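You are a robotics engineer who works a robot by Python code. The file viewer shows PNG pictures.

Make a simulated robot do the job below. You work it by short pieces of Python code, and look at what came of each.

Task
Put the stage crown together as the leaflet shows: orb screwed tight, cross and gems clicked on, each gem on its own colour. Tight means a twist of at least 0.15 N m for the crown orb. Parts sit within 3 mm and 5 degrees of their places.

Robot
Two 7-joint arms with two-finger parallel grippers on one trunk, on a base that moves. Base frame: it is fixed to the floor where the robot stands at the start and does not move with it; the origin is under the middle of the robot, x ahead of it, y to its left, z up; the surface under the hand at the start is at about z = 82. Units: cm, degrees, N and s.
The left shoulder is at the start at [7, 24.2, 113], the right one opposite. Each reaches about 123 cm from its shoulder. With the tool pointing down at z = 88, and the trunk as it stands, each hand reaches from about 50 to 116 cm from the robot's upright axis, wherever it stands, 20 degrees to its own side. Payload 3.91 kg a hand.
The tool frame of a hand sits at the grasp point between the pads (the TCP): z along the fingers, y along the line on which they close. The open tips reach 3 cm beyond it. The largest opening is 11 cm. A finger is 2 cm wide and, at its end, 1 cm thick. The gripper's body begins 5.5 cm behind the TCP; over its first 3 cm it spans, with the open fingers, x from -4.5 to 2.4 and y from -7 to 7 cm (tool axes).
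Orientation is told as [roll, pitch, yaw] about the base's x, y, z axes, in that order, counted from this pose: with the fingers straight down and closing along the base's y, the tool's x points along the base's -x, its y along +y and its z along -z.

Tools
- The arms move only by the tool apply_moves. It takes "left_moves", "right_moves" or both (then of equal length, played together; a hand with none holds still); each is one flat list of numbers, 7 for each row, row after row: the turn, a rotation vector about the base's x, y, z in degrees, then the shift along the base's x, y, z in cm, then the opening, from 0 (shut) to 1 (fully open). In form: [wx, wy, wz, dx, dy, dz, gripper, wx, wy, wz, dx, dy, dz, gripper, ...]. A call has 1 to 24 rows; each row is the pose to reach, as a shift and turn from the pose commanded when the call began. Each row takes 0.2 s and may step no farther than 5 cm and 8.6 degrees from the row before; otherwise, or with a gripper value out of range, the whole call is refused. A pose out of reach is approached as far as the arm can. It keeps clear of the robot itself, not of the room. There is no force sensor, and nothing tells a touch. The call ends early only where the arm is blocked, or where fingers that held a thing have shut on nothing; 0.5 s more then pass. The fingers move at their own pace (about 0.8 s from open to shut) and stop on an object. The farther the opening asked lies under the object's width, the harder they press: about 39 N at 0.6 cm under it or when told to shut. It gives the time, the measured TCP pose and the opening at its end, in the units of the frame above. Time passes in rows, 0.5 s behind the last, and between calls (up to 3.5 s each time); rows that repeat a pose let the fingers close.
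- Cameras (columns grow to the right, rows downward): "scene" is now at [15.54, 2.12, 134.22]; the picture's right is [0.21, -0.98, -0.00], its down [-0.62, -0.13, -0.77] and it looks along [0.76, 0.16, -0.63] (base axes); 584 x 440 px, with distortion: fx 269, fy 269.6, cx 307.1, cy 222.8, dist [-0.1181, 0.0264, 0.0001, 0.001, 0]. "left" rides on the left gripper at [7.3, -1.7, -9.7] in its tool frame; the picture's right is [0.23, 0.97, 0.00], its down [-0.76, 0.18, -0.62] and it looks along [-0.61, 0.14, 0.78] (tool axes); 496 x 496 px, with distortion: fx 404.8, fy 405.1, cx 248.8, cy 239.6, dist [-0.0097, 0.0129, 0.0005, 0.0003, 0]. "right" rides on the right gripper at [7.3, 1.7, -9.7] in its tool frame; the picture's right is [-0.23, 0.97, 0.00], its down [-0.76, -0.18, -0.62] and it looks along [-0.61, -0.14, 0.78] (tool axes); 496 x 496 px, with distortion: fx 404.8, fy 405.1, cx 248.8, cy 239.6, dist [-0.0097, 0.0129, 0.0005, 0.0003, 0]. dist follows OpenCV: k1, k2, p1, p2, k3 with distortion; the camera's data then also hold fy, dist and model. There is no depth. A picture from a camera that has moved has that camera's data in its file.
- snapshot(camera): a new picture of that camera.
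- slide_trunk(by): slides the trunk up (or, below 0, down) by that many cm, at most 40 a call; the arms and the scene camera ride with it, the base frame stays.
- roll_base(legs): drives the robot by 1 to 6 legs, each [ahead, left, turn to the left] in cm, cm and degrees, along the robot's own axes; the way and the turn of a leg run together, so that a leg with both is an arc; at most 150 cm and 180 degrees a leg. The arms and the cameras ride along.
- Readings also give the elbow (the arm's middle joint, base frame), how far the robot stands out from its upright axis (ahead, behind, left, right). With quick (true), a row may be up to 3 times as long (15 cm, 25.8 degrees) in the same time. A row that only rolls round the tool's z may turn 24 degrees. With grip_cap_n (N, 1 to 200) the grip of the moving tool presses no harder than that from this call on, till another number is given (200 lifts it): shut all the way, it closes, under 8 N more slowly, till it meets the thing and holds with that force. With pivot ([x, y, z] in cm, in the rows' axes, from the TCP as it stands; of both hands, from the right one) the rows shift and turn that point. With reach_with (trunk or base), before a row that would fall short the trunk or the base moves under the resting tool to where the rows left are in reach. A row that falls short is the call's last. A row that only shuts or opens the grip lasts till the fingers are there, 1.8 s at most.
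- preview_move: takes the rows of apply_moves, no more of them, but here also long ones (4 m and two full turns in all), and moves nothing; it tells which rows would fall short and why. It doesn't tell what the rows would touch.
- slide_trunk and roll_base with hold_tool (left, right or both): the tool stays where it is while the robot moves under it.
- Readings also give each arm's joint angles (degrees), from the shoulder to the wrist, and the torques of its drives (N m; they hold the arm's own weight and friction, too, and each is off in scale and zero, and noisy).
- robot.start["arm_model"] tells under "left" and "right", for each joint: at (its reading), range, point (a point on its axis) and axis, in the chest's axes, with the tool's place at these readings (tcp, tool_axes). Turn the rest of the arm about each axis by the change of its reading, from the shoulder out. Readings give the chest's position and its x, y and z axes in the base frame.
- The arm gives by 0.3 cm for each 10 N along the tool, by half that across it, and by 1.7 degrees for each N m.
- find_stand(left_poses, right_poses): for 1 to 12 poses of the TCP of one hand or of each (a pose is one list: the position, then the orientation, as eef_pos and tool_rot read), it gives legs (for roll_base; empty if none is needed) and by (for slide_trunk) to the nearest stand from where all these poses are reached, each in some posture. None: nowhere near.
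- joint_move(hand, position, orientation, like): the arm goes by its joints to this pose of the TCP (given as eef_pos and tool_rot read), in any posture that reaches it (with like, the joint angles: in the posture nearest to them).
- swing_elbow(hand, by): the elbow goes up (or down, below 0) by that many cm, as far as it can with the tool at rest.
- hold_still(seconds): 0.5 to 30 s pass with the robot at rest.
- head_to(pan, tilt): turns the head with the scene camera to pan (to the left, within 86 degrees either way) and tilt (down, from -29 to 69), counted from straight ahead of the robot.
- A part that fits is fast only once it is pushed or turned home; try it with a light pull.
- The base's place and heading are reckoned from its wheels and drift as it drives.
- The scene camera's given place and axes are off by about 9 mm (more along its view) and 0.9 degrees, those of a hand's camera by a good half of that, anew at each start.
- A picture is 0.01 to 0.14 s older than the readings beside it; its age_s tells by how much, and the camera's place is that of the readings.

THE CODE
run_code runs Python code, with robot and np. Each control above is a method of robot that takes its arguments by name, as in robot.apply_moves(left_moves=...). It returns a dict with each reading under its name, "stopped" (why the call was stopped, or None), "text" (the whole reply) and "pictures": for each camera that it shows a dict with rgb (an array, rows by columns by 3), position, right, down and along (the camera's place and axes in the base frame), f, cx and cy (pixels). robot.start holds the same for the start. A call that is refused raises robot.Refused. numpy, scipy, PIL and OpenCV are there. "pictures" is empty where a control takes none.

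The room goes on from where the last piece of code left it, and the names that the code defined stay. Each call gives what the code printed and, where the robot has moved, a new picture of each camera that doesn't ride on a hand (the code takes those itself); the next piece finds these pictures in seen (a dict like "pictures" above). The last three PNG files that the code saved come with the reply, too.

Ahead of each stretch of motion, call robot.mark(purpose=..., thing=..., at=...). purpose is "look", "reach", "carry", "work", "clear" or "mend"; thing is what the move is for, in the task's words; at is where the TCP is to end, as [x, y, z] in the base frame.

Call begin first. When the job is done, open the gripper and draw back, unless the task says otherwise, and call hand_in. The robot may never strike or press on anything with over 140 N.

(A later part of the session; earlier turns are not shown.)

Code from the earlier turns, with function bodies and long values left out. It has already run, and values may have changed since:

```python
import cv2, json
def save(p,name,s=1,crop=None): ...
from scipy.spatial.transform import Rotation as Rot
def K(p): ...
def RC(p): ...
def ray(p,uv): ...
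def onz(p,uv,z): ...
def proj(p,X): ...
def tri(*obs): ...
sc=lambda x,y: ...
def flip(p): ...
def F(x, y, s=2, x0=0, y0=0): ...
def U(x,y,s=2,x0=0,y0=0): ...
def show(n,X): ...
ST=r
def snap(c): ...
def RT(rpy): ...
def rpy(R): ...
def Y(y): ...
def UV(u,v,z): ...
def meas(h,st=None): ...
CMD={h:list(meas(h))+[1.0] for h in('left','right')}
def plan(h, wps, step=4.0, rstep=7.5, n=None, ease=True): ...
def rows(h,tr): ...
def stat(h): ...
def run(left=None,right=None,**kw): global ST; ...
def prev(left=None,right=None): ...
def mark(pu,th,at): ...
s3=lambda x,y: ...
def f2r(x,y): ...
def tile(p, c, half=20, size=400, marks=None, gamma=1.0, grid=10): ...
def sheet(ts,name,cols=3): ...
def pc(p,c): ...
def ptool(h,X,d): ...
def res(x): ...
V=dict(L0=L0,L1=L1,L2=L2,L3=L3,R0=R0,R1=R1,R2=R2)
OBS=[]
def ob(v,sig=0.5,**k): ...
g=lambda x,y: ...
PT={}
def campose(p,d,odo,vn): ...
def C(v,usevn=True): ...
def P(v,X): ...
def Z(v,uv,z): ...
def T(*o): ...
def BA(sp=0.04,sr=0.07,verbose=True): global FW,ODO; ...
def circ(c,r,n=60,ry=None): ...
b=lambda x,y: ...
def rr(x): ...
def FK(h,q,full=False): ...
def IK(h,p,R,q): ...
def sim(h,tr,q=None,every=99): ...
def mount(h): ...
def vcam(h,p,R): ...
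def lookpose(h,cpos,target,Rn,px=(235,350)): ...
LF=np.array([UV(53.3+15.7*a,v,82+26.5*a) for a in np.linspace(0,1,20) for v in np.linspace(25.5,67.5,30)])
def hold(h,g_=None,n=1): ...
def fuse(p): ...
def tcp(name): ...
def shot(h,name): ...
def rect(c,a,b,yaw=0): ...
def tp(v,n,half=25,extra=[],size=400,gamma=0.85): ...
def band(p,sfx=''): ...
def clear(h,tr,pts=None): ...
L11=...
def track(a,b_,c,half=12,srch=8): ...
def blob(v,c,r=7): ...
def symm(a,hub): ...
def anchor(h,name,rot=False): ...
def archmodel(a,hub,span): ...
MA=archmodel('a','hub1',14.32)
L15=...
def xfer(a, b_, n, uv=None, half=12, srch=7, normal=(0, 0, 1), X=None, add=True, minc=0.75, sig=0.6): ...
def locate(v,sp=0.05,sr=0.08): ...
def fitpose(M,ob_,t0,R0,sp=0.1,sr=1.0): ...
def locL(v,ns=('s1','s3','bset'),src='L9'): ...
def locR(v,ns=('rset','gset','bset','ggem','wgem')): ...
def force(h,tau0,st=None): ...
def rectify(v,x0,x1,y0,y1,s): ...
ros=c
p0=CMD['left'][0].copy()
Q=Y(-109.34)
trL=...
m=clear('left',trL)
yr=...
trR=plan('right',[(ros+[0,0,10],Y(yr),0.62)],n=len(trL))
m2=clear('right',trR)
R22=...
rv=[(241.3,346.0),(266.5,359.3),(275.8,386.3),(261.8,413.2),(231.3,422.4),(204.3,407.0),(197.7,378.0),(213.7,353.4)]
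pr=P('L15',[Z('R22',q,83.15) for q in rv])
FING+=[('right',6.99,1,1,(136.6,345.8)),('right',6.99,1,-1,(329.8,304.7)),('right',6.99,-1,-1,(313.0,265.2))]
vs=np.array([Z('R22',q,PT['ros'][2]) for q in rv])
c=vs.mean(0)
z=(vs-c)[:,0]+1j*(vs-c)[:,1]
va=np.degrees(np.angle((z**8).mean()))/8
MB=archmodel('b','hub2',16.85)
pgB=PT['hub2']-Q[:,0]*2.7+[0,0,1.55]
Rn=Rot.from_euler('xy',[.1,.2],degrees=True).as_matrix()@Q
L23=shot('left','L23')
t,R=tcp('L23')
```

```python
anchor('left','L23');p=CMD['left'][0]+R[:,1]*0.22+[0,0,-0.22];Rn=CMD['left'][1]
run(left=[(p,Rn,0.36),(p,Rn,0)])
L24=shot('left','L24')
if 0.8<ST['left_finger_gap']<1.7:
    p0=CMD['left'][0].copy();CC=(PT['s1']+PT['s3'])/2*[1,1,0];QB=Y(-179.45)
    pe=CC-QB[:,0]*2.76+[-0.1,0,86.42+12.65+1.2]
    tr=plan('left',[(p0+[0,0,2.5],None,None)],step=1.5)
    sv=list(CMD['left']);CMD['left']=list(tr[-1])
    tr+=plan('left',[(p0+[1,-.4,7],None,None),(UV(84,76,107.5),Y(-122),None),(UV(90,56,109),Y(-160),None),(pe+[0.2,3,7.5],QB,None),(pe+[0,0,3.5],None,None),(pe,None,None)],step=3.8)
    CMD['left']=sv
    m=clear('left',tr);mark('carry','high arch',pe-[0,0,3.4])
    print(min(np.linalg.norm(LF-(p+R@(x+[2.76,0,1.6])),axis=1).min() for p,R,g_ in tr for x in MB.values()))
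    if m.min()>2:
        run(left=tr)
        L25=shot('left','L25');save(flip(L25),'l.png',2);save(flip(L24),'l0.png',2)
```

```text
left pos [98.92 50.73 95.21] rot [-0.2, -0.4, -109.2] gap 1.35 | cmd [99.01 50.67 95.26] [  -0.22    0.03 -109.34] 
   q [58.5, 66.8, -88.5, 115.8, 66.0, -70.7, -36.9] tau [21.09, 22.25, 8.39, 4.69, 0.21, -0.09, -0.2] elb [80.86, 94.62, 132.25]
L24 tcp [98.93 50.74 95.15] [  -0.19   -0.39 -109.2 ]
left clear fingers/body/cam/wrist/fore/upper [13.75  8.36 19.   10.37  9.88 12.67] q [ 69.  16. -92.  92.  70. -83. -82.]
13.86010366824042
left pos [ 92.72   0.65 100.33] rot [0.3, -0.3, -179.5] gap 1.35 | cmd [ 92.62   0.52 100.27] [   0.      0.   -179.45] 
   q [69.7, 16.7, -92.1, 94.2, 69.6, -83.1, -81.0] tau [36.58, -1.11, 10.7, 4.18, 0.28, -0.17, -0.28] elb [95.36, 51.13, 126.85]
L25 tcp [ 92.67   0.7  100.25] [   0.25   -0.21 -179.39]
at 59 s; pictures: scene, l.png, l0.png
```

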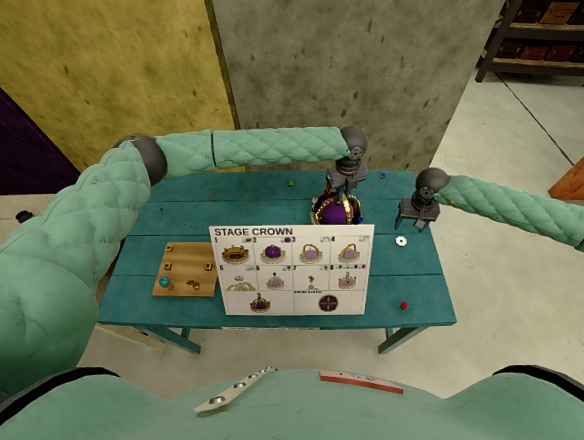

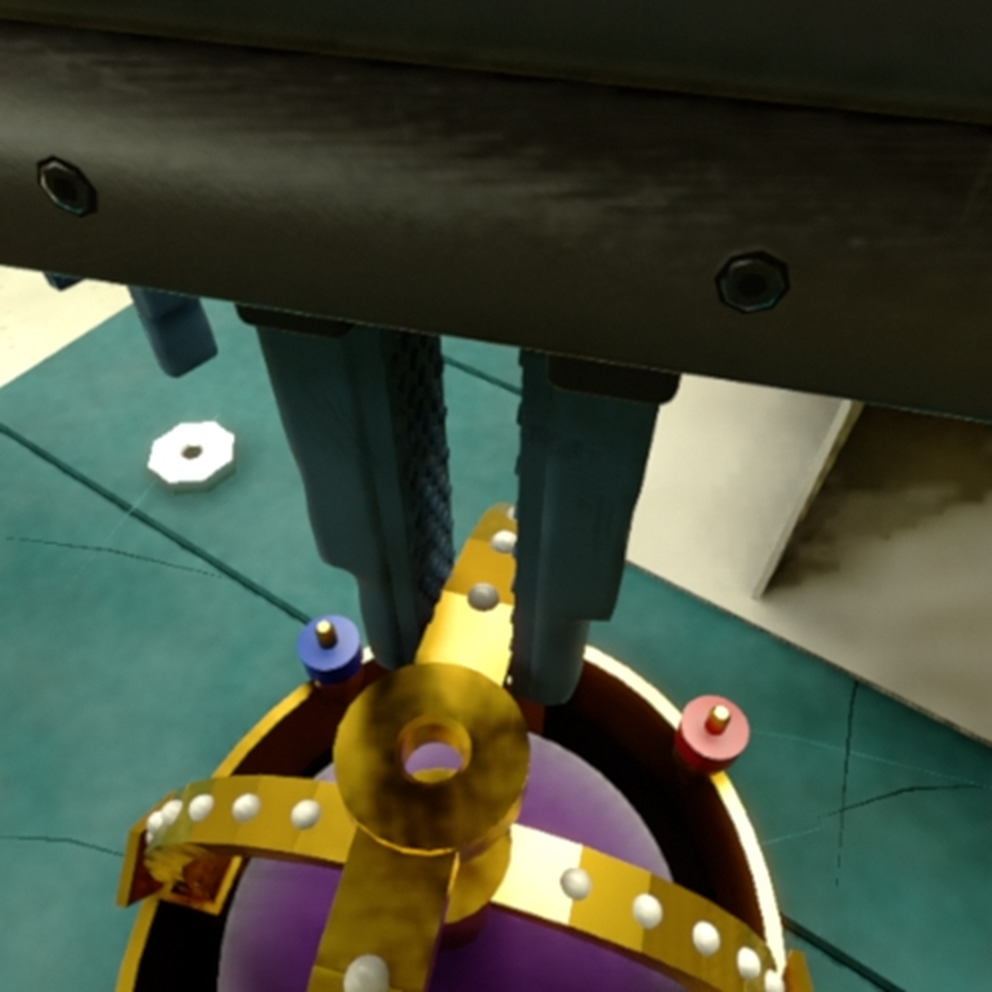

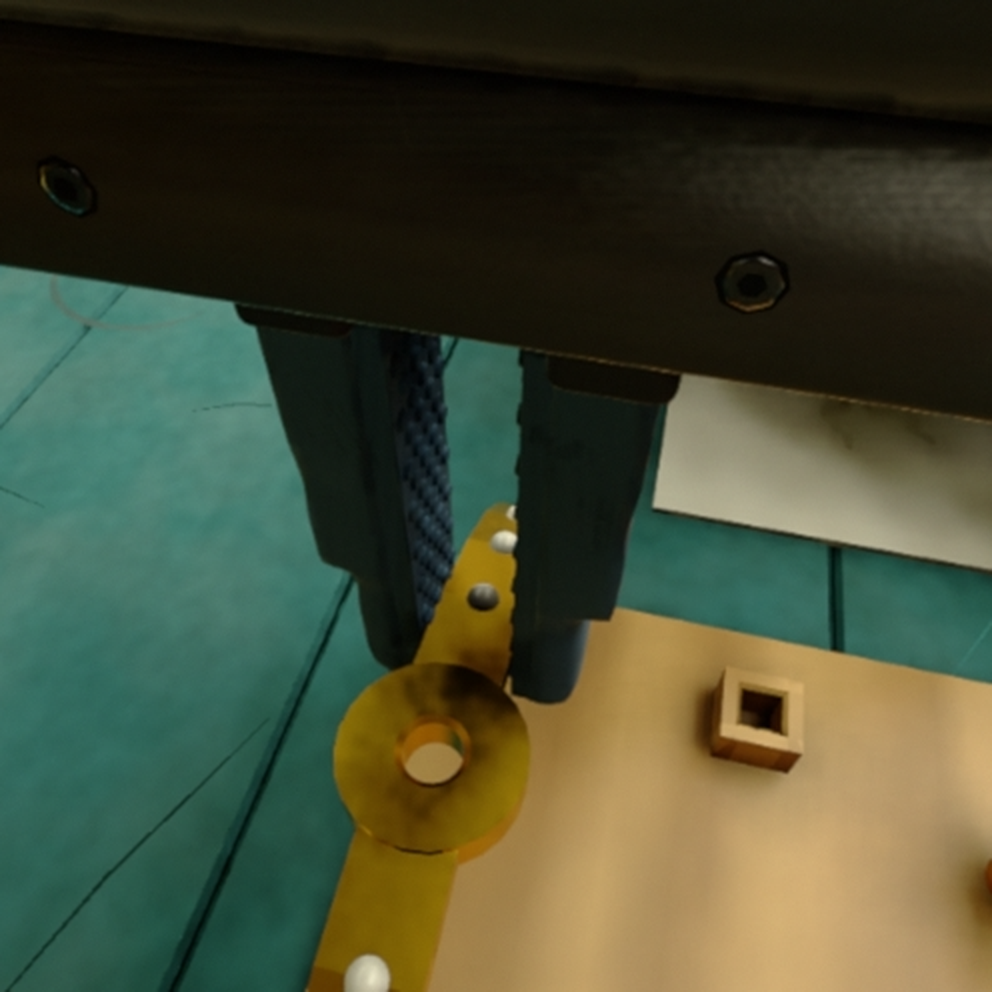

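```python
sheet([tp('L25','bset'),tp('L25','rset'),tp('L25','ros',28),tile(L25,(216,376),30),tile(L25,(245,285),25),tile(L25,(183,480),20)],'a.png')
print(P('L25',[Z('R22',q,82.95) for q in rv]))
```

```text
L25 bset [163.21 320.78]
L25 rset [357.11 362.98]
L25 ros [ 94.57 220.66]
[[ 71.97 231.38]
 [ 75.02 219.07]
 [ 88.51 210.  ]
 [105.06 208.79]
 [115.74 216.05]
 [114.21 228.07]
 [100.55 238.04]
 [ 82.57 239.41]]
at 59 s; pictures: a.png
```

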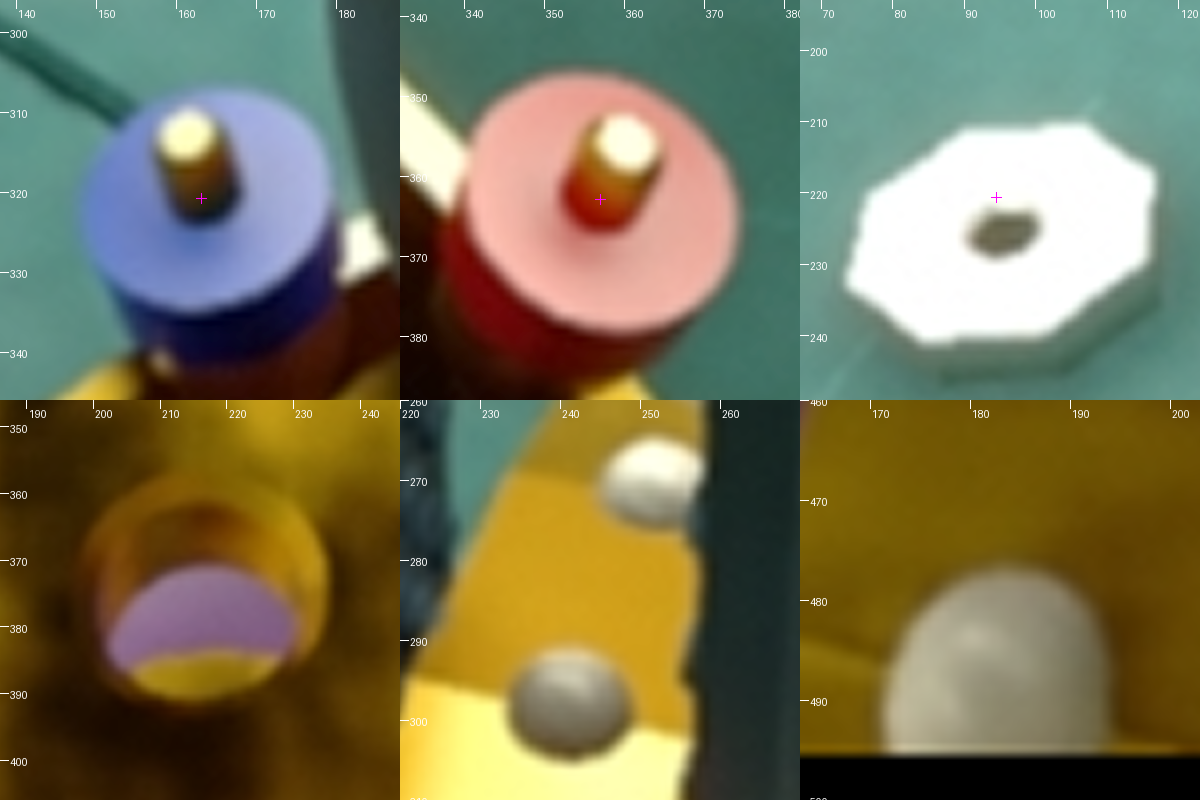

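```python
ob('L25',bset=(163.7,320.4),rset=(357.3,362.5),ros=(95.3,225.1))
ob('L25',0.7,rv0=(73.4,233.0),rv1=(76.5,220.2),rv3=(106.5,210.2),rv4=(116.8,217.5),rv7=(84.2,241.0))
BA(0.05,0.08,verbose=['ros','s1','s3','rv0','rv4','bset','rset'])
t,R=tcp('L25');print(t,rpy(R))
t4,R4_=tcp('L24');h0=R4_.T@(PT['hub2']-t4);print(h0,Rot.from_matrix(R4_.T@Q).as_rotvec(degrees=True))
ob_=[('L25','hub',np.array([216.6,374.5])),('L25','bR1',np.array([241.2,298.2])),('L25','bR2',np.array([252.0,270.5])),('L25','bL1',np.array([182.6,490.2]))]
tb,Rb=fitpose(MB,ob_,t+R@(h0*[1,0,1]),R@Rot.from_rotvec([0,.35,0],degrees=True).as_matrix(),sp=.07,sr=.2)
HB=(R.T@(tb-t),R.T@Rb);print(HB[0],tb,rpy(Rb),tb+Rb@MB['fL']-PT['s1'],tb+Rb@MB['fR']-PT['s3'])
# low arch pose
W={n:np.array([95.42,.52,94.5])+Y(-89.45)@x for n,x in MA.items()}
ob_=[('L25',n,blob('L25',P('L25',W[n])[0],11)) for n in('aL1','aL2','aL3','aR1','aR2','aR3')]
ta,Ra=fitpose(MA,ob_,W['hub'],Y(-89.45),sp=.15,sr=.5);print(ta,rpy(Ra))
for v,n,uv in ob_: PT['A'+n]=ta+Ra@MA[n];OBS.append((v,'A'+n,uv,0.6))
```

```text
rset [88.61  6.35 88.1 ] +- [0.03 0.03 0.04]
s1 [103.92   0.63  86.41] +- [0.03 0.03 0.05]
s3 [87.03  0.47 86.41] +- [0.03 0.02 0.05]
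bset [88.75 -5.38 88.09] +- [0.02 0.02 0.04]
ros [ 78.15 -17.25  82.81] +- [0.05 0.05 0.09]
rv0 [ 79.56 -18.75  82.82] +- [0.05 0.06 0.09]
rv4 [ 76.77 -15.76  82.82] +- [0.05 0.05 0.11]
DC [-0.28 -0.02  0.15 -0.76  0.25 -0.53 -0.64 -0.25 -0.6   0.22  0.26  0.39] 
sd [0.02 0.02 0.04 0.07 0.06 0.05 0.03 0.02 0.05 0.07 0.08 0.07] [0.96 0.07] [0.43 0.27 0.14] chi2 125.44322911063927 dof 327
  big left 2 [0.04 1.16]
  big R1 s3 [0.08 2.03]
[ 92.69   0.69 100.27] [   0.29   -0.2  -179.36]
[2.73 0.12 1.44] [-0.19  0.39  0.14]
fit [ 0.06 -0.   -0.09 -0.02 -0.06  0.02] +- [0.01 0.01 0.04 0.2  0.19 0.14] res [-0.93 -0.13  0.09 -0.78  0.6   0.1   0.38  0.32]
[2.79 0.   1.53] [95.47  0.71 98.73] [   0.31    0.2  -179.34] [0.02 0.12 1.35] [0.06 0.09 1.29]
fit [-0.01 -0.11 -0.1   0.93 -0.52 -0.07] +- [0.02 0.01 0.04 0.35 0.44 0.15] res [ 5.41  2.8  -2.13 -1.91 -1.37 -0.29 -2.12 -0.22 -1.83  0.16  2.04 -0.71]
[95.41  0.41 94.4 ] [  0.53   0.92 -89.51]
at 59 s; pictures: none, as the robot has not moved
```

```python
OBS[:]=[o for o in OBS if not o[1].startswith('Aa')]
tau0=ST['left_joint torques']
anchor('left','L25');p0=CMD['left'][0].copy();Rn=CMD['left'][1]
run(left=[(p0+[-.02,-.08,-z],Rn,0) for z in(0.5,1.15,1.7,2.3,2.9,3.35)])
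print(force('left',tau0))
L26=shot('left','L26');locL('L26',('bset','rset','ros'),'L25')
t,R=tcp('L26');tb=t+R@HB[0];Rb=R@HB[1];e=tb+Rb@MB['fL']-PT['s1'];print(tb,e,tb+Rb@MB['fR']-PT['s3'])
sl=[track('L25','L26',c,10)[0] for c in[(241,298),(182,483)]];print(sl)
if e[2]<-1.6 and np.abs(sl).max()<2.5:
    p=p0+[-.02,-.08,-4.15];mark('work','high arch',p)
    run(left=[(p+[0,0,.4],Rn,0),(p,Rn,0)]);print(force('left',tau0))
    L27=shot('left','L27');locL('L27',('bset','rset','ros'),'L25')
    t,R=tcp('L27');tb=t+R@HB[0];Rb=R@HB[1];e=tb+Rb@MB['fL']-PT['s1'];print(tb,e,tb+Rb@MB['fR']-PT['s3'])
    print([track('L25','L27',c,10)[0] for c in[(241,298),(182,483)]]);save(flip(L27),'l.png',2)
else: save(flip(L26),'l.png',2)
```

```text
left pos [92.7   0.43 96.93] rot [0.0, -0.3, -179.5] gap 1.35 | cmd [92.67  0.61 96.92] [   0.      0.   -179.45] 
   q [67.8, 16.0, -93.1, 91.9, 68.0, -81.5, -82.0] tau [36.91, -1.87, 10.62, 4.45, 0.29, -0.09, -0.35] elb [95.11, 50.48, 125.3]
[ 0.3   0.43 -0.17]
L26 tcp [92.67  0.51 96.85] [  -0.05   -0.29 -179.44]
L26 bset [154.01 288.28] d [-1.47 -0.89] 0.76
L26 rset [372.92 333.32] d [-0.82 -1.21] 0.95
L26 ros [ 83.69 196.5 ] d [-0.33 -0.76] 0.99
L26 vn [ 0.02  0.04 -0.03  0.03 -0.03 -0.01] res [ 0.99 -0.02 -0.14  0.41 -0.54  0.1 ] tcp [92.69  0.56 96.81] [  -0.07   -0.26 -179.45]
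[95.47  0.59 95.27] [ 0.    0.05 -2.11] [ 0.04  0.05 -2.15]
[array([-0.1 ,  0.09]), array([ 0.72, -0.17])]
left pos [92.6   0.57 96.77] rot [0.0, 0.1, -179.4] gap 1.35 | cmd [92.67  0.61 96.12] [   0.      0.   -179.45] 
   q [67.8, 15.7, -93.2, 91.5, 67.8, -81.6, -82.0] tau [28.17, -2.41, 4.58, 1.89, 0.15, 0.93, -0.34] elb [94.79, 50.2, 125.02]
[-0.04  5.07 15.19]
L27 tcp [92.65  0.57 96.77] [  -0.05    0.04 -179.34]
L27 bset [154.37 287.75] d [-0.12  0.37] 0.73
L27 rset [374.08 332.95] d [ 0.9  -0.08] 0.96
L27 ros [ 83.5  195.21] d [-0.04  0.11] 1.0
L27 vn [-0.   -0.02 -0.02 -0.02 -0.   -0.01] res [-0.49  0.12  0.4  -0.15] tcp [92.64  0.55 96.75] [  -0.03    0.04 -179.35]
[95.43  0.58 95.22] [ 0.02  0.05 -2.12] [ 0.06  0.02 -2.25]
[array([-0.16, -0.01]), array([ 0.65, -0.17])]
at 62 s; pictures: scene, l.png
```

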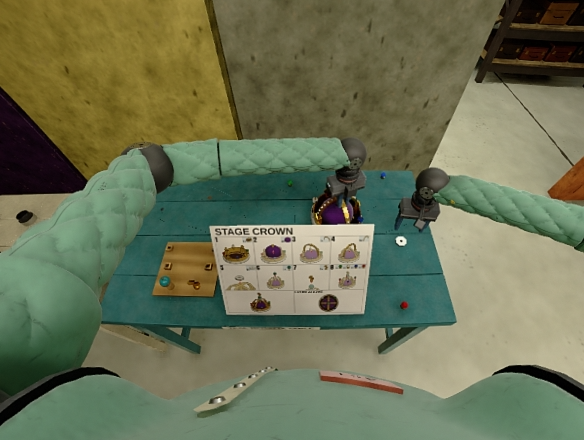

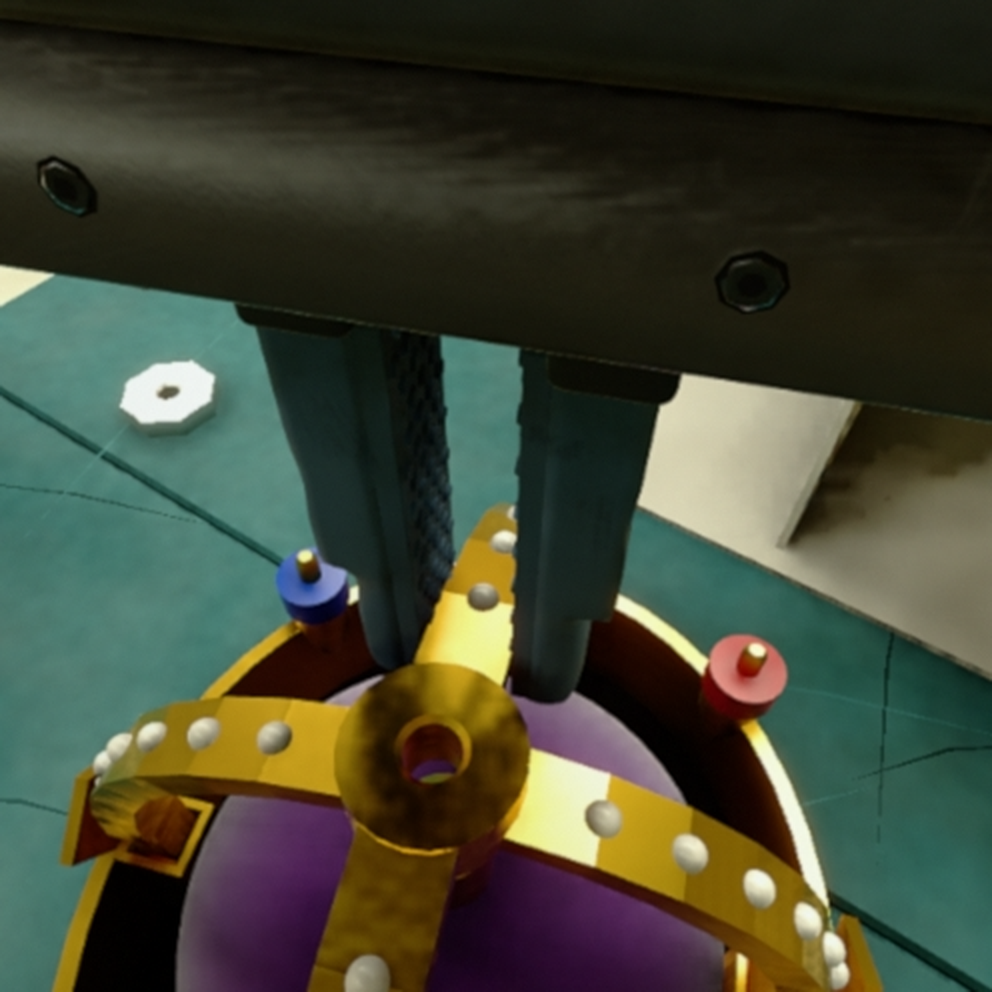

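```python
p=CMD['left'][0]+[0,0,0.5];mark('clear','high arch',p+[0,0,5])
run(left=[(p,Rn,0),(p,Rn,0.4)])
L28=shot('left','L28');locL('L28',('bset','rset','ros'),'L25')
orbtip=T(('L11',(433,366.5)),('L1',(105+243/7,225+503/7)),('L0',(495-400.3,495-322)));print(orbtip)
orbc=T(('L11',(424.3,377.3)),('L1',(105+262/7,225+543/7)),('L0',(495-397,495-310.5)));print(orbc);orbc=orbc[0]
anchor('left','L28');anchor('right','R22')
p0=CMD['left'][0].copy()
trL=plan('left',[(p0+[0,0,4.5],None,None),(UV(88,50,105),Y(-148),None),(UV(81,76,105),Y(-105),0.5),(UV(69,86.5,101),Y(-72),0.55),(orbc+[0,0,8.5],Y(-55),0.58)]);m=clear('left',trL)
pr=PT['ros']*[1,1,0]+[0,0,85.65]
trR=plan('right',[(pr,Y(-24.5),None)],step=1.5);m2=clear('right',trR)
trR=hold('right',n=len(trL)-len(trR))+trR
mark('reach','rosette',pr)
if min(m.min(),m2.min())>2:
    run(left=trL,right=trR)
    L29=shot('left','L29');R29=shot('right','R29');save(flip(L29),'l.png',2);save(flip(R29),'r.png',2);save(flip(L28),'l0.png',2)
```

```text
left pos [92.62  0.42 96.5 ] rot [0.0, -0.3, -179.3] gap 4.45 | cmd [92.67  0.61 96.62] [   0.      0.   -179.45] 
   q [67.6, 15.9, -93.1, 91.7, 67.8, -81.5, -81.9] tau [35.54, -0.87, 10.17, 4.22, 0.14, -0.03, -0.23] elb [94.63, 50.54, 124.68]
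L28 tcp [92.61  0.46 96.46] [  -0.09   -0.31 -179.29]
L28 bset [156.26 289.5 ] d [1.47 3.47] 0.21
L28 rset [375.7  332.95] d [-0.91  0.48] 0.93
L28 ros [ 80.97 195.87] d [-2.31  1.72] 0.33
L28 vn [-0.01  0.02  0.01  0.02  0.02 -0.01] res [ 0.3  -0.18] tcp [92.59  0.49 96.48] [  -0.11   -0.33 -179.3 ]
(array([88.16, 62.08, 89.22]), array([0.06, 0.03, 0.09]))
(array([88.16, 62.09, 87.07]), array([0.08, 0.11, 0.03]))
left clear fingers/body/cam/wrist/fore/upper [ 9.74  6.17 15.41 14.59  9.04 11.93] q [ 49.  82. -87. 127.  61. -64.  16.]
right clear fingers/body/cam/wrist/fore/upper [17.75 12.71 11.18 13.29 13.29 41.1 ] q [  46.   57.  -80.  105. -121.   71. -123.]
left pos [87.99 62.24 95.8 ] rot [0.1, -0.3, -55.0] gap 6.33 | cmd [88.16 62.09 95.57] [  0.   0. -55.] 
   q [47.6, 82.3, -85.9, 128.0, 59.8, -64.2, 16.8] tau [12.26, 30.6, 6.42, 4.93, 0.13, -0.04, -0.15] elb [70.16, 103.3, 138.3]
right pos [ 78.19 -17.18  85.63] rot [-0.1, 0.0, -24.7] gap 6.99 | cmd [ 78.15 -17.25  85.65] [  0.    0.  -24.5] 
   q [46.0, 57.6, -79.9, 105.5, -120.9, 70.1, -123.4] tau [29.55, 23.24, 13.34, 2.1, -0.62, -0.16, -0.1] elb [36.49, -38.77, 123.8]
L29 tcp [87.97 62.23 95.68] [  0.01  -0.29 -54.99]
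R29 tcp [ 78.28 -17.19  85.58] [ -0.04  -0.04 -24.74]
at 68 s; pictures: scene, l.png, r.png, l0.png
```

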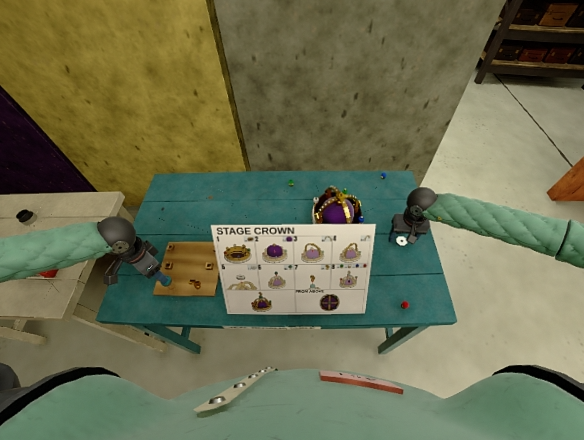

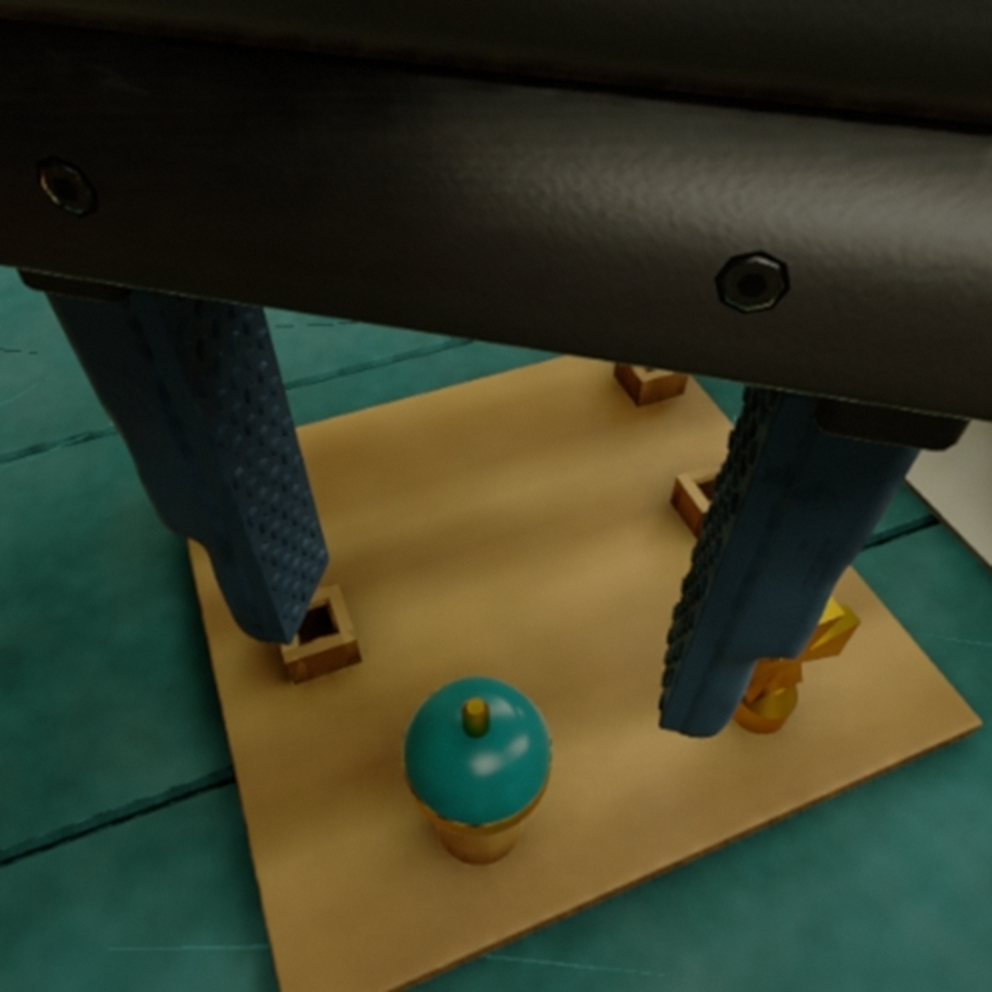

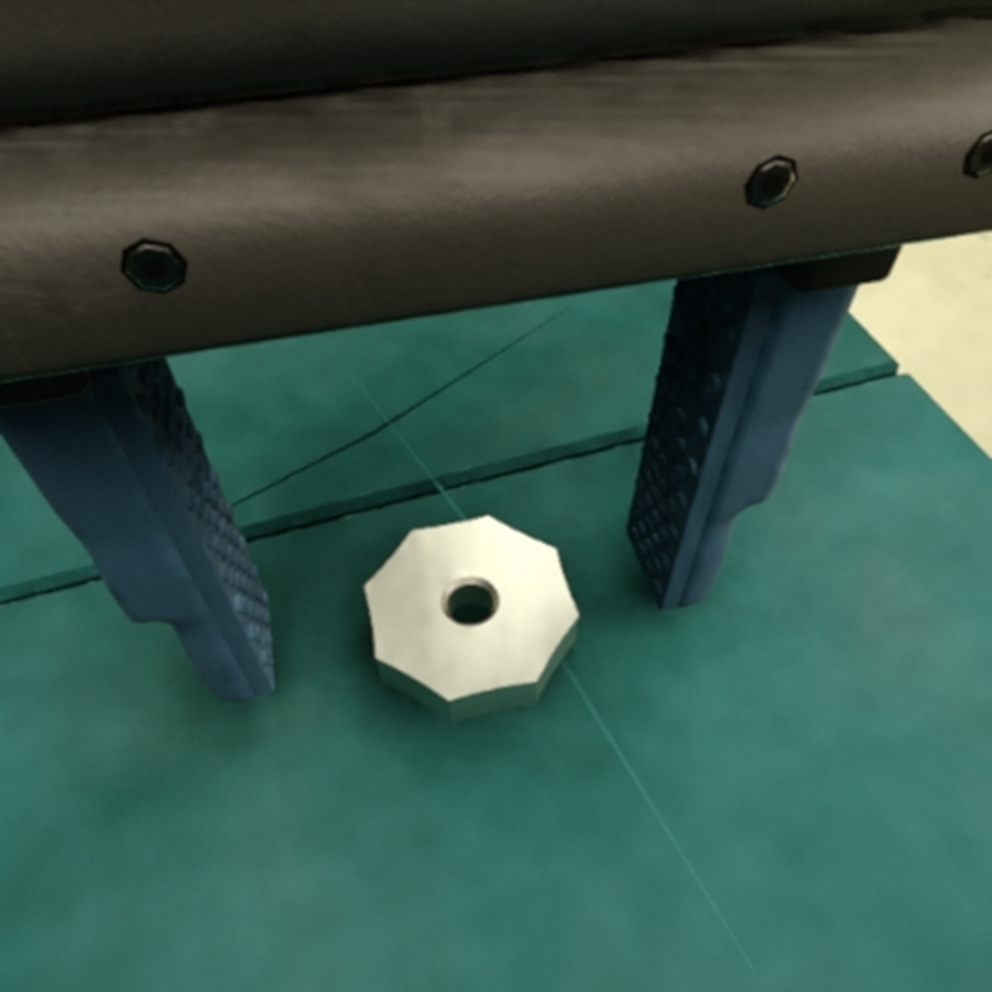

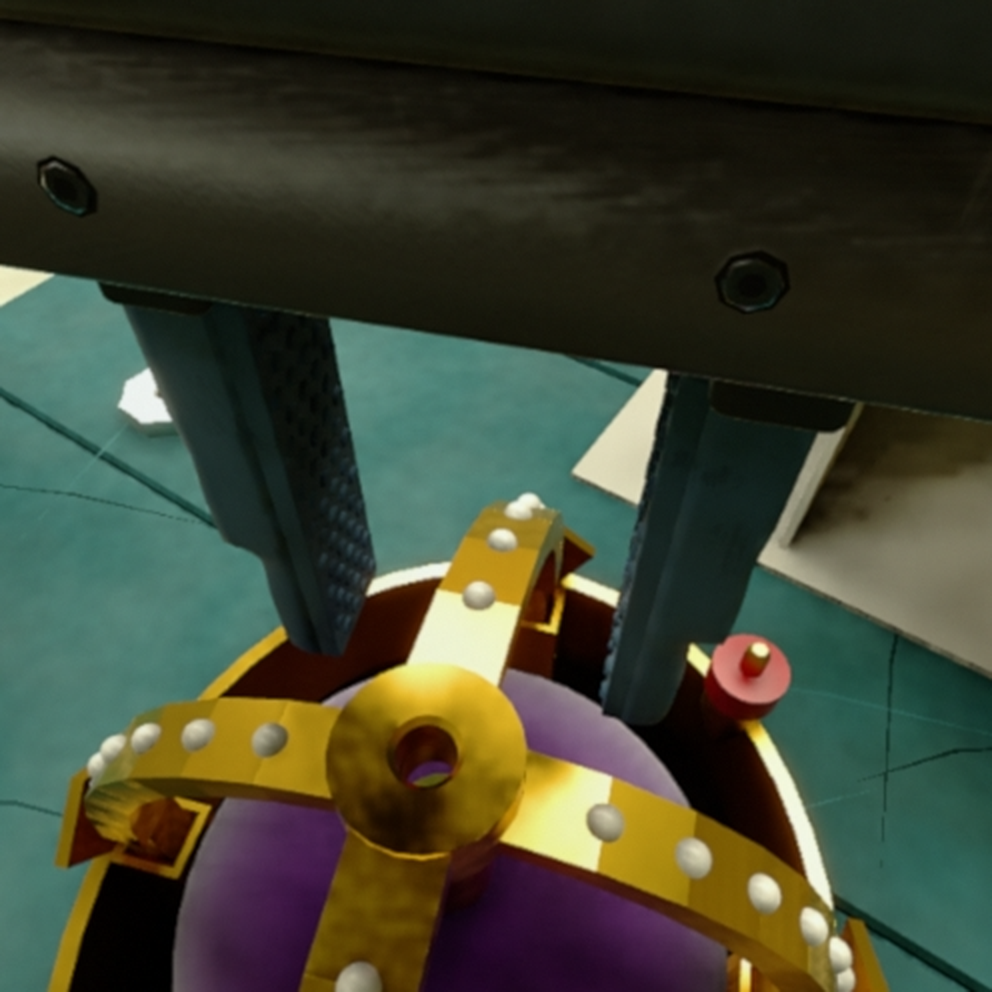

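```python
sheet([tile(R29,(235,308),60,600),tile(L29,(239,382),50,600),tile(L11,(422,380),35,600),tile(L28,(212,376),30,600)],'a.png',2)
```

```text
at 68 s; pictures: a.png
```

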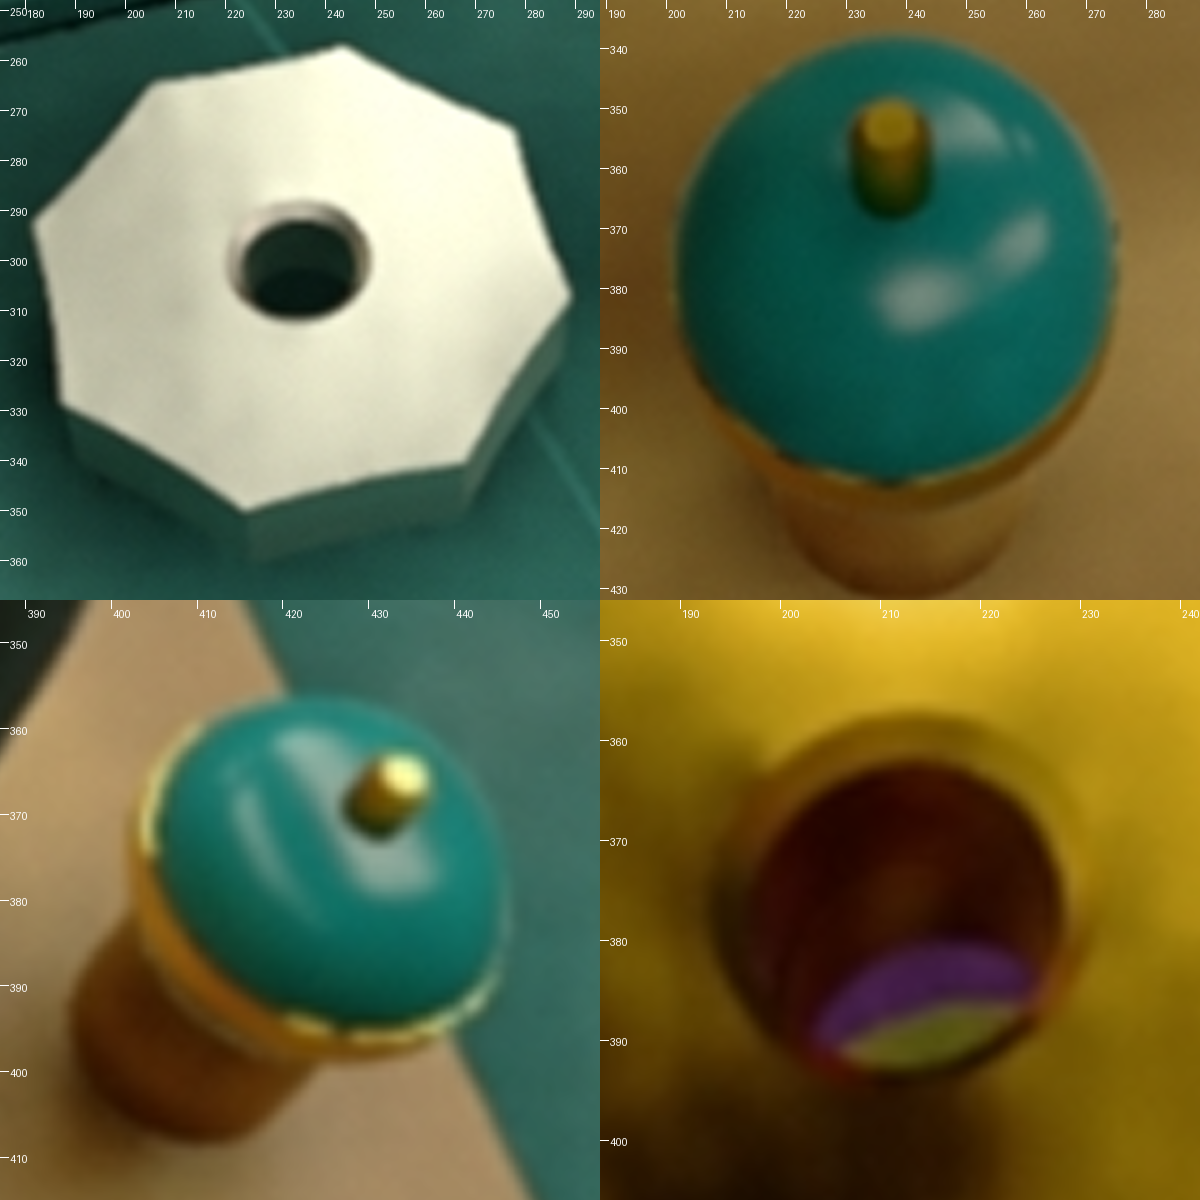

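```python
ob('R29',ros=(234.8,299.9),rv0=(243.8,256.5),rv1=(277.8,273.8),rv2=(289.6,307.0),rv3=(268.0,340.4),rv4=(224.2,350.2),rv5=(187.0,328.5),rv6=(181.3,293.0),rv7=(205.5,264.5))
ob('L29',otip=(237.3,353.2),orb=(238.5,375.3),bdFR=(491.3,361.5));ob('L11',otip=(434.1,365.3),orb=(424.0,377.0))
ob('L1',0.8,otip=(105+243/7,225+503/7),orb=(105+262/7,225+543/7))
BA(0.05,0.08,verbose=['ros','otip','orb','rv0','rv2','rv4','rv6','s1','s3'])
for dz in(0.6,0.7,0.8):print(P('R29',[PT['rv4']-[0,0,dz],PT['rv3']-[0,0,dz]]))
t,R=tcp('R29');print(t,rpy(R),R.T@(PT['ros']-t))
hubtop=Z('L28',(212.2,375.2),95.22);print('hub',hubtop)
def frame(z,x):
    z=np.array(z,float)/np.linalg.norm(z);x=np.array(x,float);x-=z*(x@z);x/=np.linalg.norm(x);return np.stack([x,np.cross(z,x),z],1)
RH=Rot.from_euler('z',.55,degrees=True).as_matrix()@frame([0,np.cos(.12),-np.sin(.12)],[0,0,1])
pH=np.array([95.5,0.52-5.3,92.3])-RH[:,2]*2.0
pP=hubtop+[0,0,3.3]
tr=plan('right',[(pr+[2,2,8],None,None),(pP+[-2,-2,3],Y(-67),None),(pP,None,None),(pP+[0,-3,3],None,None),(pH+[0,-6,2],RH,None),(pH,None,None)]);sim('right',tr,every=4);clear('right',tr)
print(P(vcam('right',pH,RH),[hubtop+[0,0,z] for z in(0,.7,2,3)]))
```

```text
s1 [103.93   0.62  86.41] +- [0.03 0.02 0.05]
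s3 [87.03  0.46 86.41] +- [0.03 0.02 0.05]
ros [ 78.15 -17.26  82.82] +- [0.04 0.04 0.06]
rv0 [ 79.55 -18.76  82.83] +- [0.04 0.04 0.07]
rv2 [ 76.66 -18.64  82.85] +- [0.06 0.07 0.16]
rv4 [ 76.76 -15.77  82.83] +- [0.04 0.04 0.09]
rv6 [ 79.66 -15.86  82.79] +- [0.04 0.04 0.08]
otip [88.19 62.17 89.53] +- [0.04 0.04 0.08]
orb [88.21 62.14 87.19] +- [0.04 0.04 0.09]
DC [-0.28 -0.02  0.14 -0.77  0.26 -0.51 -0.64 -0.25 -0.62  0.2   0.26  0.38] 
sd [0.02 0.02 0.04 0.07 0.06 0.05 0.03 0.02 0.05 0.06 0.08 0.07] [0.97 0.07] [0.43 0.3  0.12] chi2 136.62029533967257 dof 363
  big left 2 [0.01 1.13]
  big R1 s3 [0.09 2.04]
[[225.03 357.71]
 [267.63 348.07]]
[[225.17 358.91]
 [267.53 349.31]]
[[225.3  360.1 ]
 [267.44 350.53]]
[ 78.26 -17.16  85.59] [ -0.03  -0.03 -24.73] [ 0.07 -0.13  2.77]
hub [95.53  0.48 95.22]
3 [  52.   55.  -76.  110. -116.   81. -110.] 0.0 elbow [ 41. -38. 125.] wrist [ 83. -13. 116.]
7 [  55.   40.  -72.  104. -116.   91.  -75.] 0.0 elbow [ 53. -32. 121.] wrist [ 93.  -2. 120.]
11 [  53.   40.  -67.   97. -106.   87.  -79.] 0.0 elbow [ 52. -32. 121.] wrist [ 96.  -9. 120.]
15 [ 46.  41. -57.  85. -81.  83. -92.] 0.0 elbow [ 48. -32. 117.] wrist [ 97. -22. 114.]
19 [  39.   37.  -49.   70.  -58.   88. -101.] 0.0 elbow [ 47. -29. 112.] wrist [ 96. -30. 103.]
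23 [  34.   32.  -46.   66.  -50.   88. -102.] 0.0 elbow [ 47. -24. 108.] wrist [ 96. -26.  95.]
right clear fingers/body/cam/wrist/fore/upper [14.44 11.89  5.13 12.22 10.39 26.  ] q [  34.   32.  -46.   66.  -50.   88. -102.]
[[250.88 428.4 ]
 [255.1  446.15]
 [263.69 482.24]
 [271.05 513.21]]
at 68 s; pictures: none, as the robot has not moved
```

```python
anchor('right','R29');anchor('left','L29')
p=PT['ros']*[1,1,0]+[0,0,85.22];Rr=CMD['right'][1];mark('reach','rosette',p)
run(right=[(p,Rr,0.62),(p,Rr,0)])
R30=shot('right','R30');save(flip(R30),'r0.png',2)
if 3.2<ST['right_finger_gap']<4.1:
    pP=hubtop+[0,0,3.2+1.3]
    trR=plan('right',[(p+[0.3,0,3],None,None),(p+[6,3,11.5],Y(-35),None),(pP+[-2.2,-3.5,2],Y(-62),None),(pP,Y(-66.95),None)],step=3.3);m=clear('right',trR)
    po=PT['orb']+[0,0,2.1]
    trL=plan('left',[(po+[0,0,3],None,None),(po,None,None)],step=1.5);trL=hold('left',n=len(trR)-len(trL))+trL
    mark('carry','rosette',hubtop+[0,0,3.2])
    if m.min()>2:
        run(left=trL,right=trR)
        L31=shot('left','L31');R31=shot('right','R31');save(flip(L31),'l.png',2);save(flip(R31),'r.png',2)
```

```text
right pos [ 78.07 -17.33  85.31] rot [-0.2, 0.1, -24.8] gap 3.62 | cmd [ 78.15 -17.26  85.22] [  0.    0.  -24.5] 
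   q [45.8, 57.6, -80.0, 105.3, -121.0, 70.0, -123.5] tau [30.06, 24.58, 12.75, 2.81, -0.86, -0.02, 0.06] elb [36.28, -38.99, 123.47]
R30 tcp [ 78.08 -17.35  85.28] [ -0.12   0.06 -24.79]
right clear fingers/body/cam/wrist/fore/upper [17.26 13.34  7.36 13.33 10.54 27.55] q [  55.   36.  -73.  100. -118.   90.  -72.]
left pos [88.46 62.18 89.29] rot [0.1, -0.3, -55.0] gap 6.33 | cmd [88.21 62.14 89.29] [  0.   0. -55.] 
   q [45.9, 78.3, -89.5, 122.6, 55.7, -60.0, 17.9] tau [13.93, 32.33, 6.04, 5.82, 0.17, -0.21, -0.14] elb [71.88, 101.75, 135.4]
right pos [95.64  0.29 99.7 ] rot [-0.1, 0.1, -66.7] gap 3.62 | cmd [95.53  0.48 99.72] [  0.     0.   -66.95] 
   q [55.2, 36.6, -72.5, 101.6, -117.9, 90.6, -72.2] tau [41.23, 11.62, 15.31, 2.68, -0.63, -0.06, -0.08] elb [55.19, -30.04, 120.29]
L31 tcp [88.46 62.24 89.22] [  0.05  -0.23 -55.  ]
R31 tcp [95.63  0.24 99.72] [ -0.1    0.16 -66.79]
at 72 s; pictures: scene, r0.png, l.png, r.png
```

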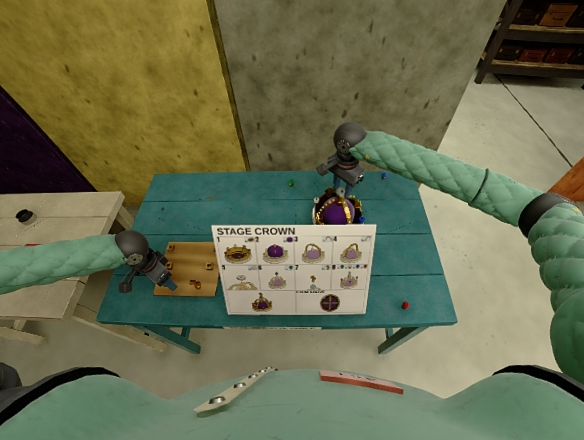

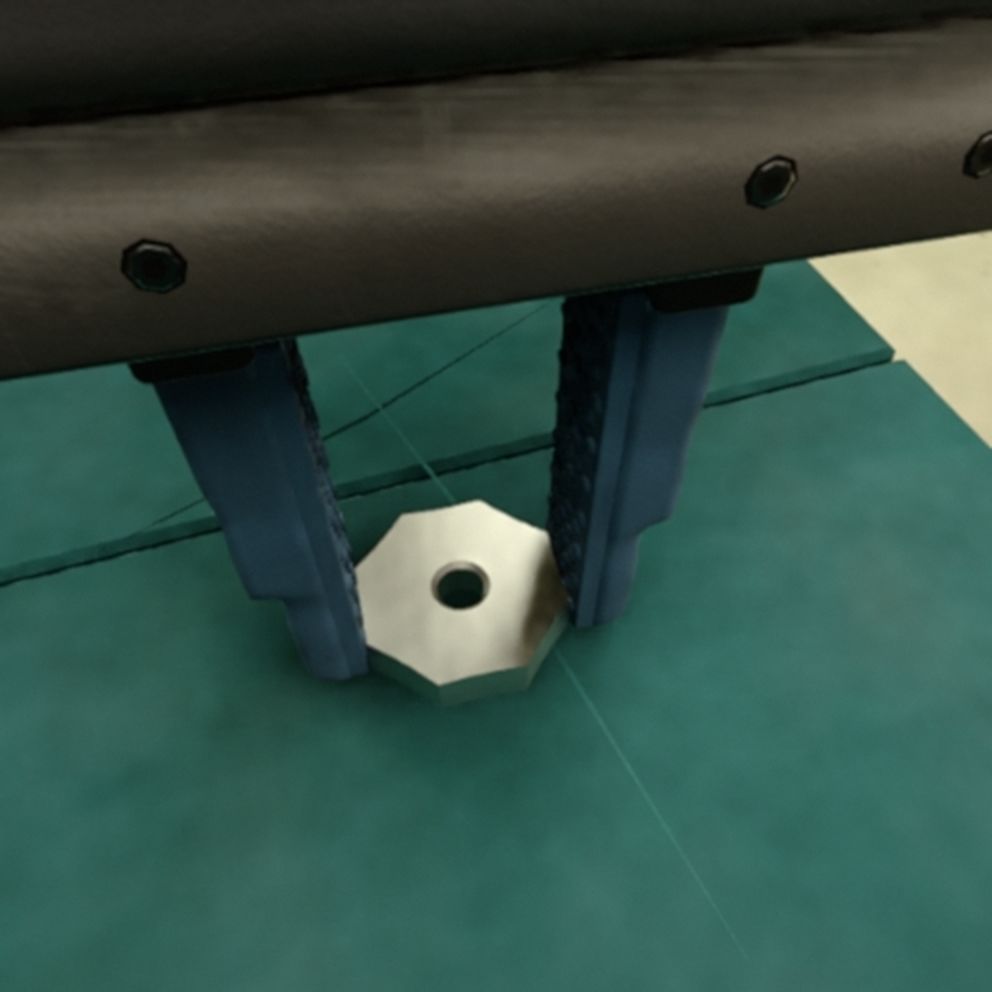

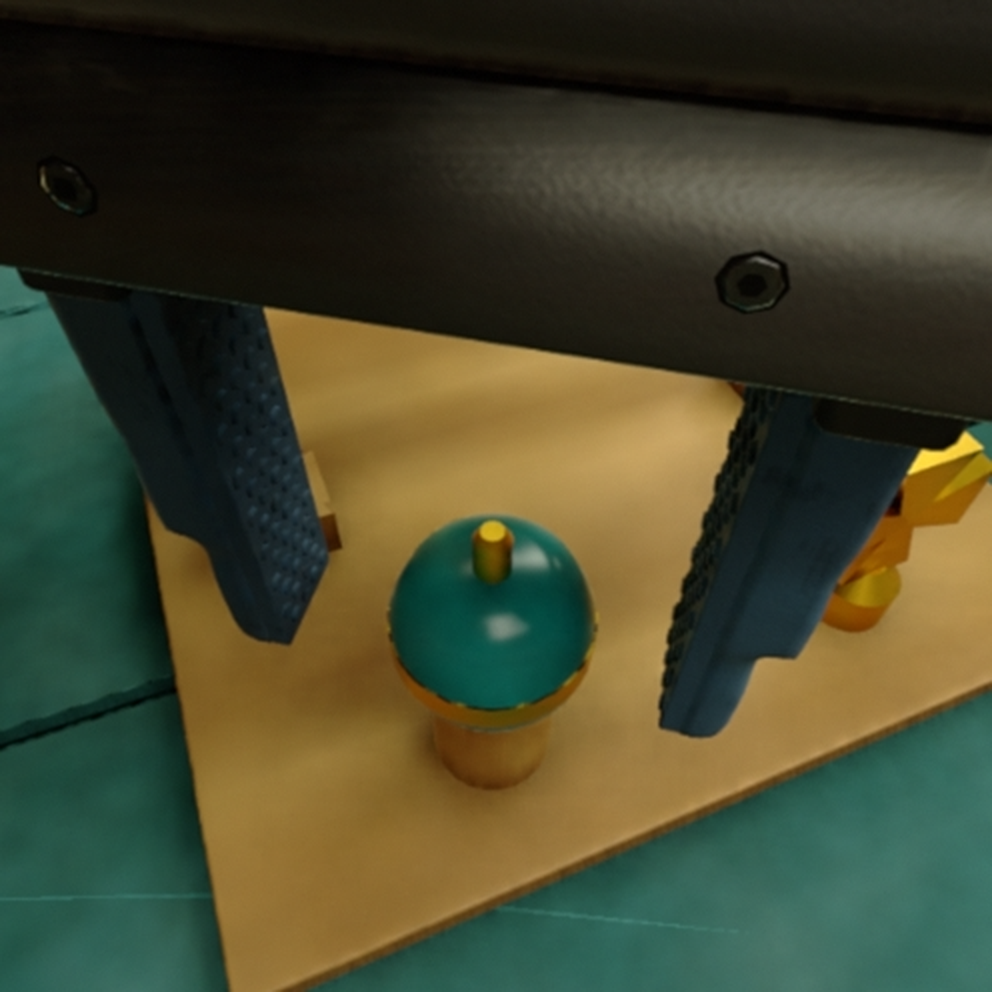

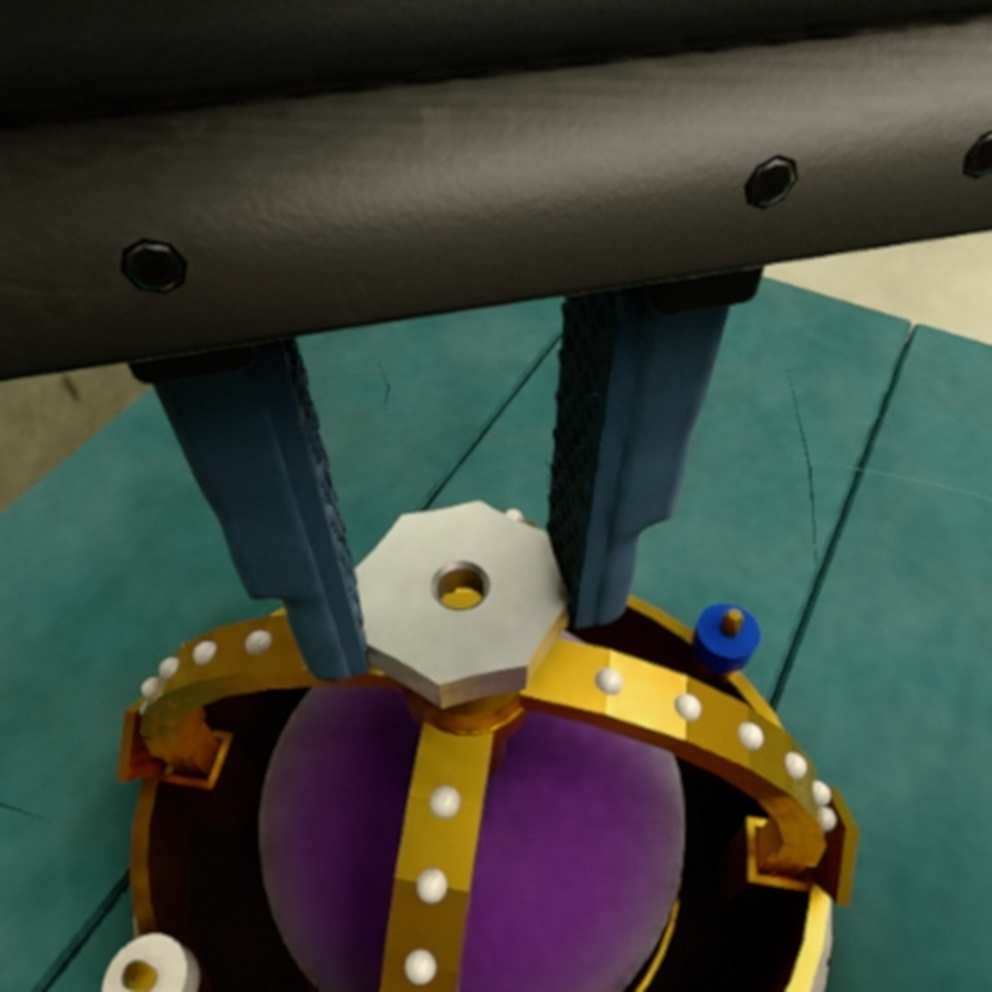

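```python
def pearl(v,c,r):
    # centre of a pale, unsaturated pearl on gold
    img=flip(V[v]).astype(np.float32)
    for it in range(3):
        w=cv2.getRectSubPix(img,(2*r+1,)*2,(float(c[0]),float(c[1])));s=w[...,2]/(w[...,0]+8);yy,xx=np.mgrid[-r:r+1,-r:r+1];m=xx**2+yy**2<=r*r
        lo,hi=np.percentile(s[m],20),np.percentile(s[m],92);a=np.clip(((s-lo)/(hi-lo)-0.5)*3+.5,0,1)*m
        c=np.array(c)+[(a*xx).sum()/a.sum(),(a*yy).sum()/a.sum()]
    return c
WA={n.upper():np.array([95.45,.5,94.5])+Y(-89.45)@x for n,x in MA.items() if n[0]=='a'}
WA.update({n.upper():hubtop+Y(-179.45)@x for n,x in MB.items() if n[0]=='b'})
ims=[]
for v,ns in(('L28',['AR1','AR2','AR3','AL2','AL3','BR2']),('R31',['AL1','AL2','AL3','BR2','BR3','BL2','BL3']),('L21',['AL1','AL2','AR1'])):
    for n in ns:
        c0=P(v,WA[n])[0];c=pearl(v,c0,12);print(v,n,c,c-c0);ob(v,0.7,**{n:c});ims.append(tile(V[v],np.round(c),15,200,[c]))
sheet(ims,'a.png',6)
sheet([tp('R31','bset'),tp('R31','wset',30),tile(R31,(230,292),25),tile(L31,(246,310),60),tile(L31,(246,272),20)],'b.png')
```

```text
L28 AR1 [133.37 369.12] [0.11 1.69]
L28 AR2 [ 98.29 366.46] [1.33 1.31]
L28 AR3 [ 60.93 356.24] [-9.91 -9.87]
L28 AL2 [346.58 428.27] [-1.2   1.42]
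L28 AL3 [381.8  445.91] [-1.61  0.  ]
L28 BR2 [250.85 269.1 ] [0.32 0.17]
R31 AL1 [222.17 400.49] [-1.49 -2.71]
R31 AL2 [215.54 442.51] [-1.48 -2.79]
R31 AL3 [209.81 483.02] [-0.69 -3.  ]
R31 BR2 [343.34 352.96] [-2.   -2.43]
R31 BR3 [375.24 367.33] [-1.81 -2.53]
R31 BL2 [128.38 319.47] [-0.9  -3.26]
R31 BL3 [ 97.62 317.32] [ -4.77 -10.56]
L21 AL1 [216.91 386.45] [2.1  0.83]
L21 AL2 [203.99 440.4 ] [2.24 0.59]
L21 AR1 [258.11 251.43] [2.02 1.02]
R31 bset [364.93 315.76]
R31 wset [ 72.97 491.52]
at 72 s; pictures: a.png, b.png
```

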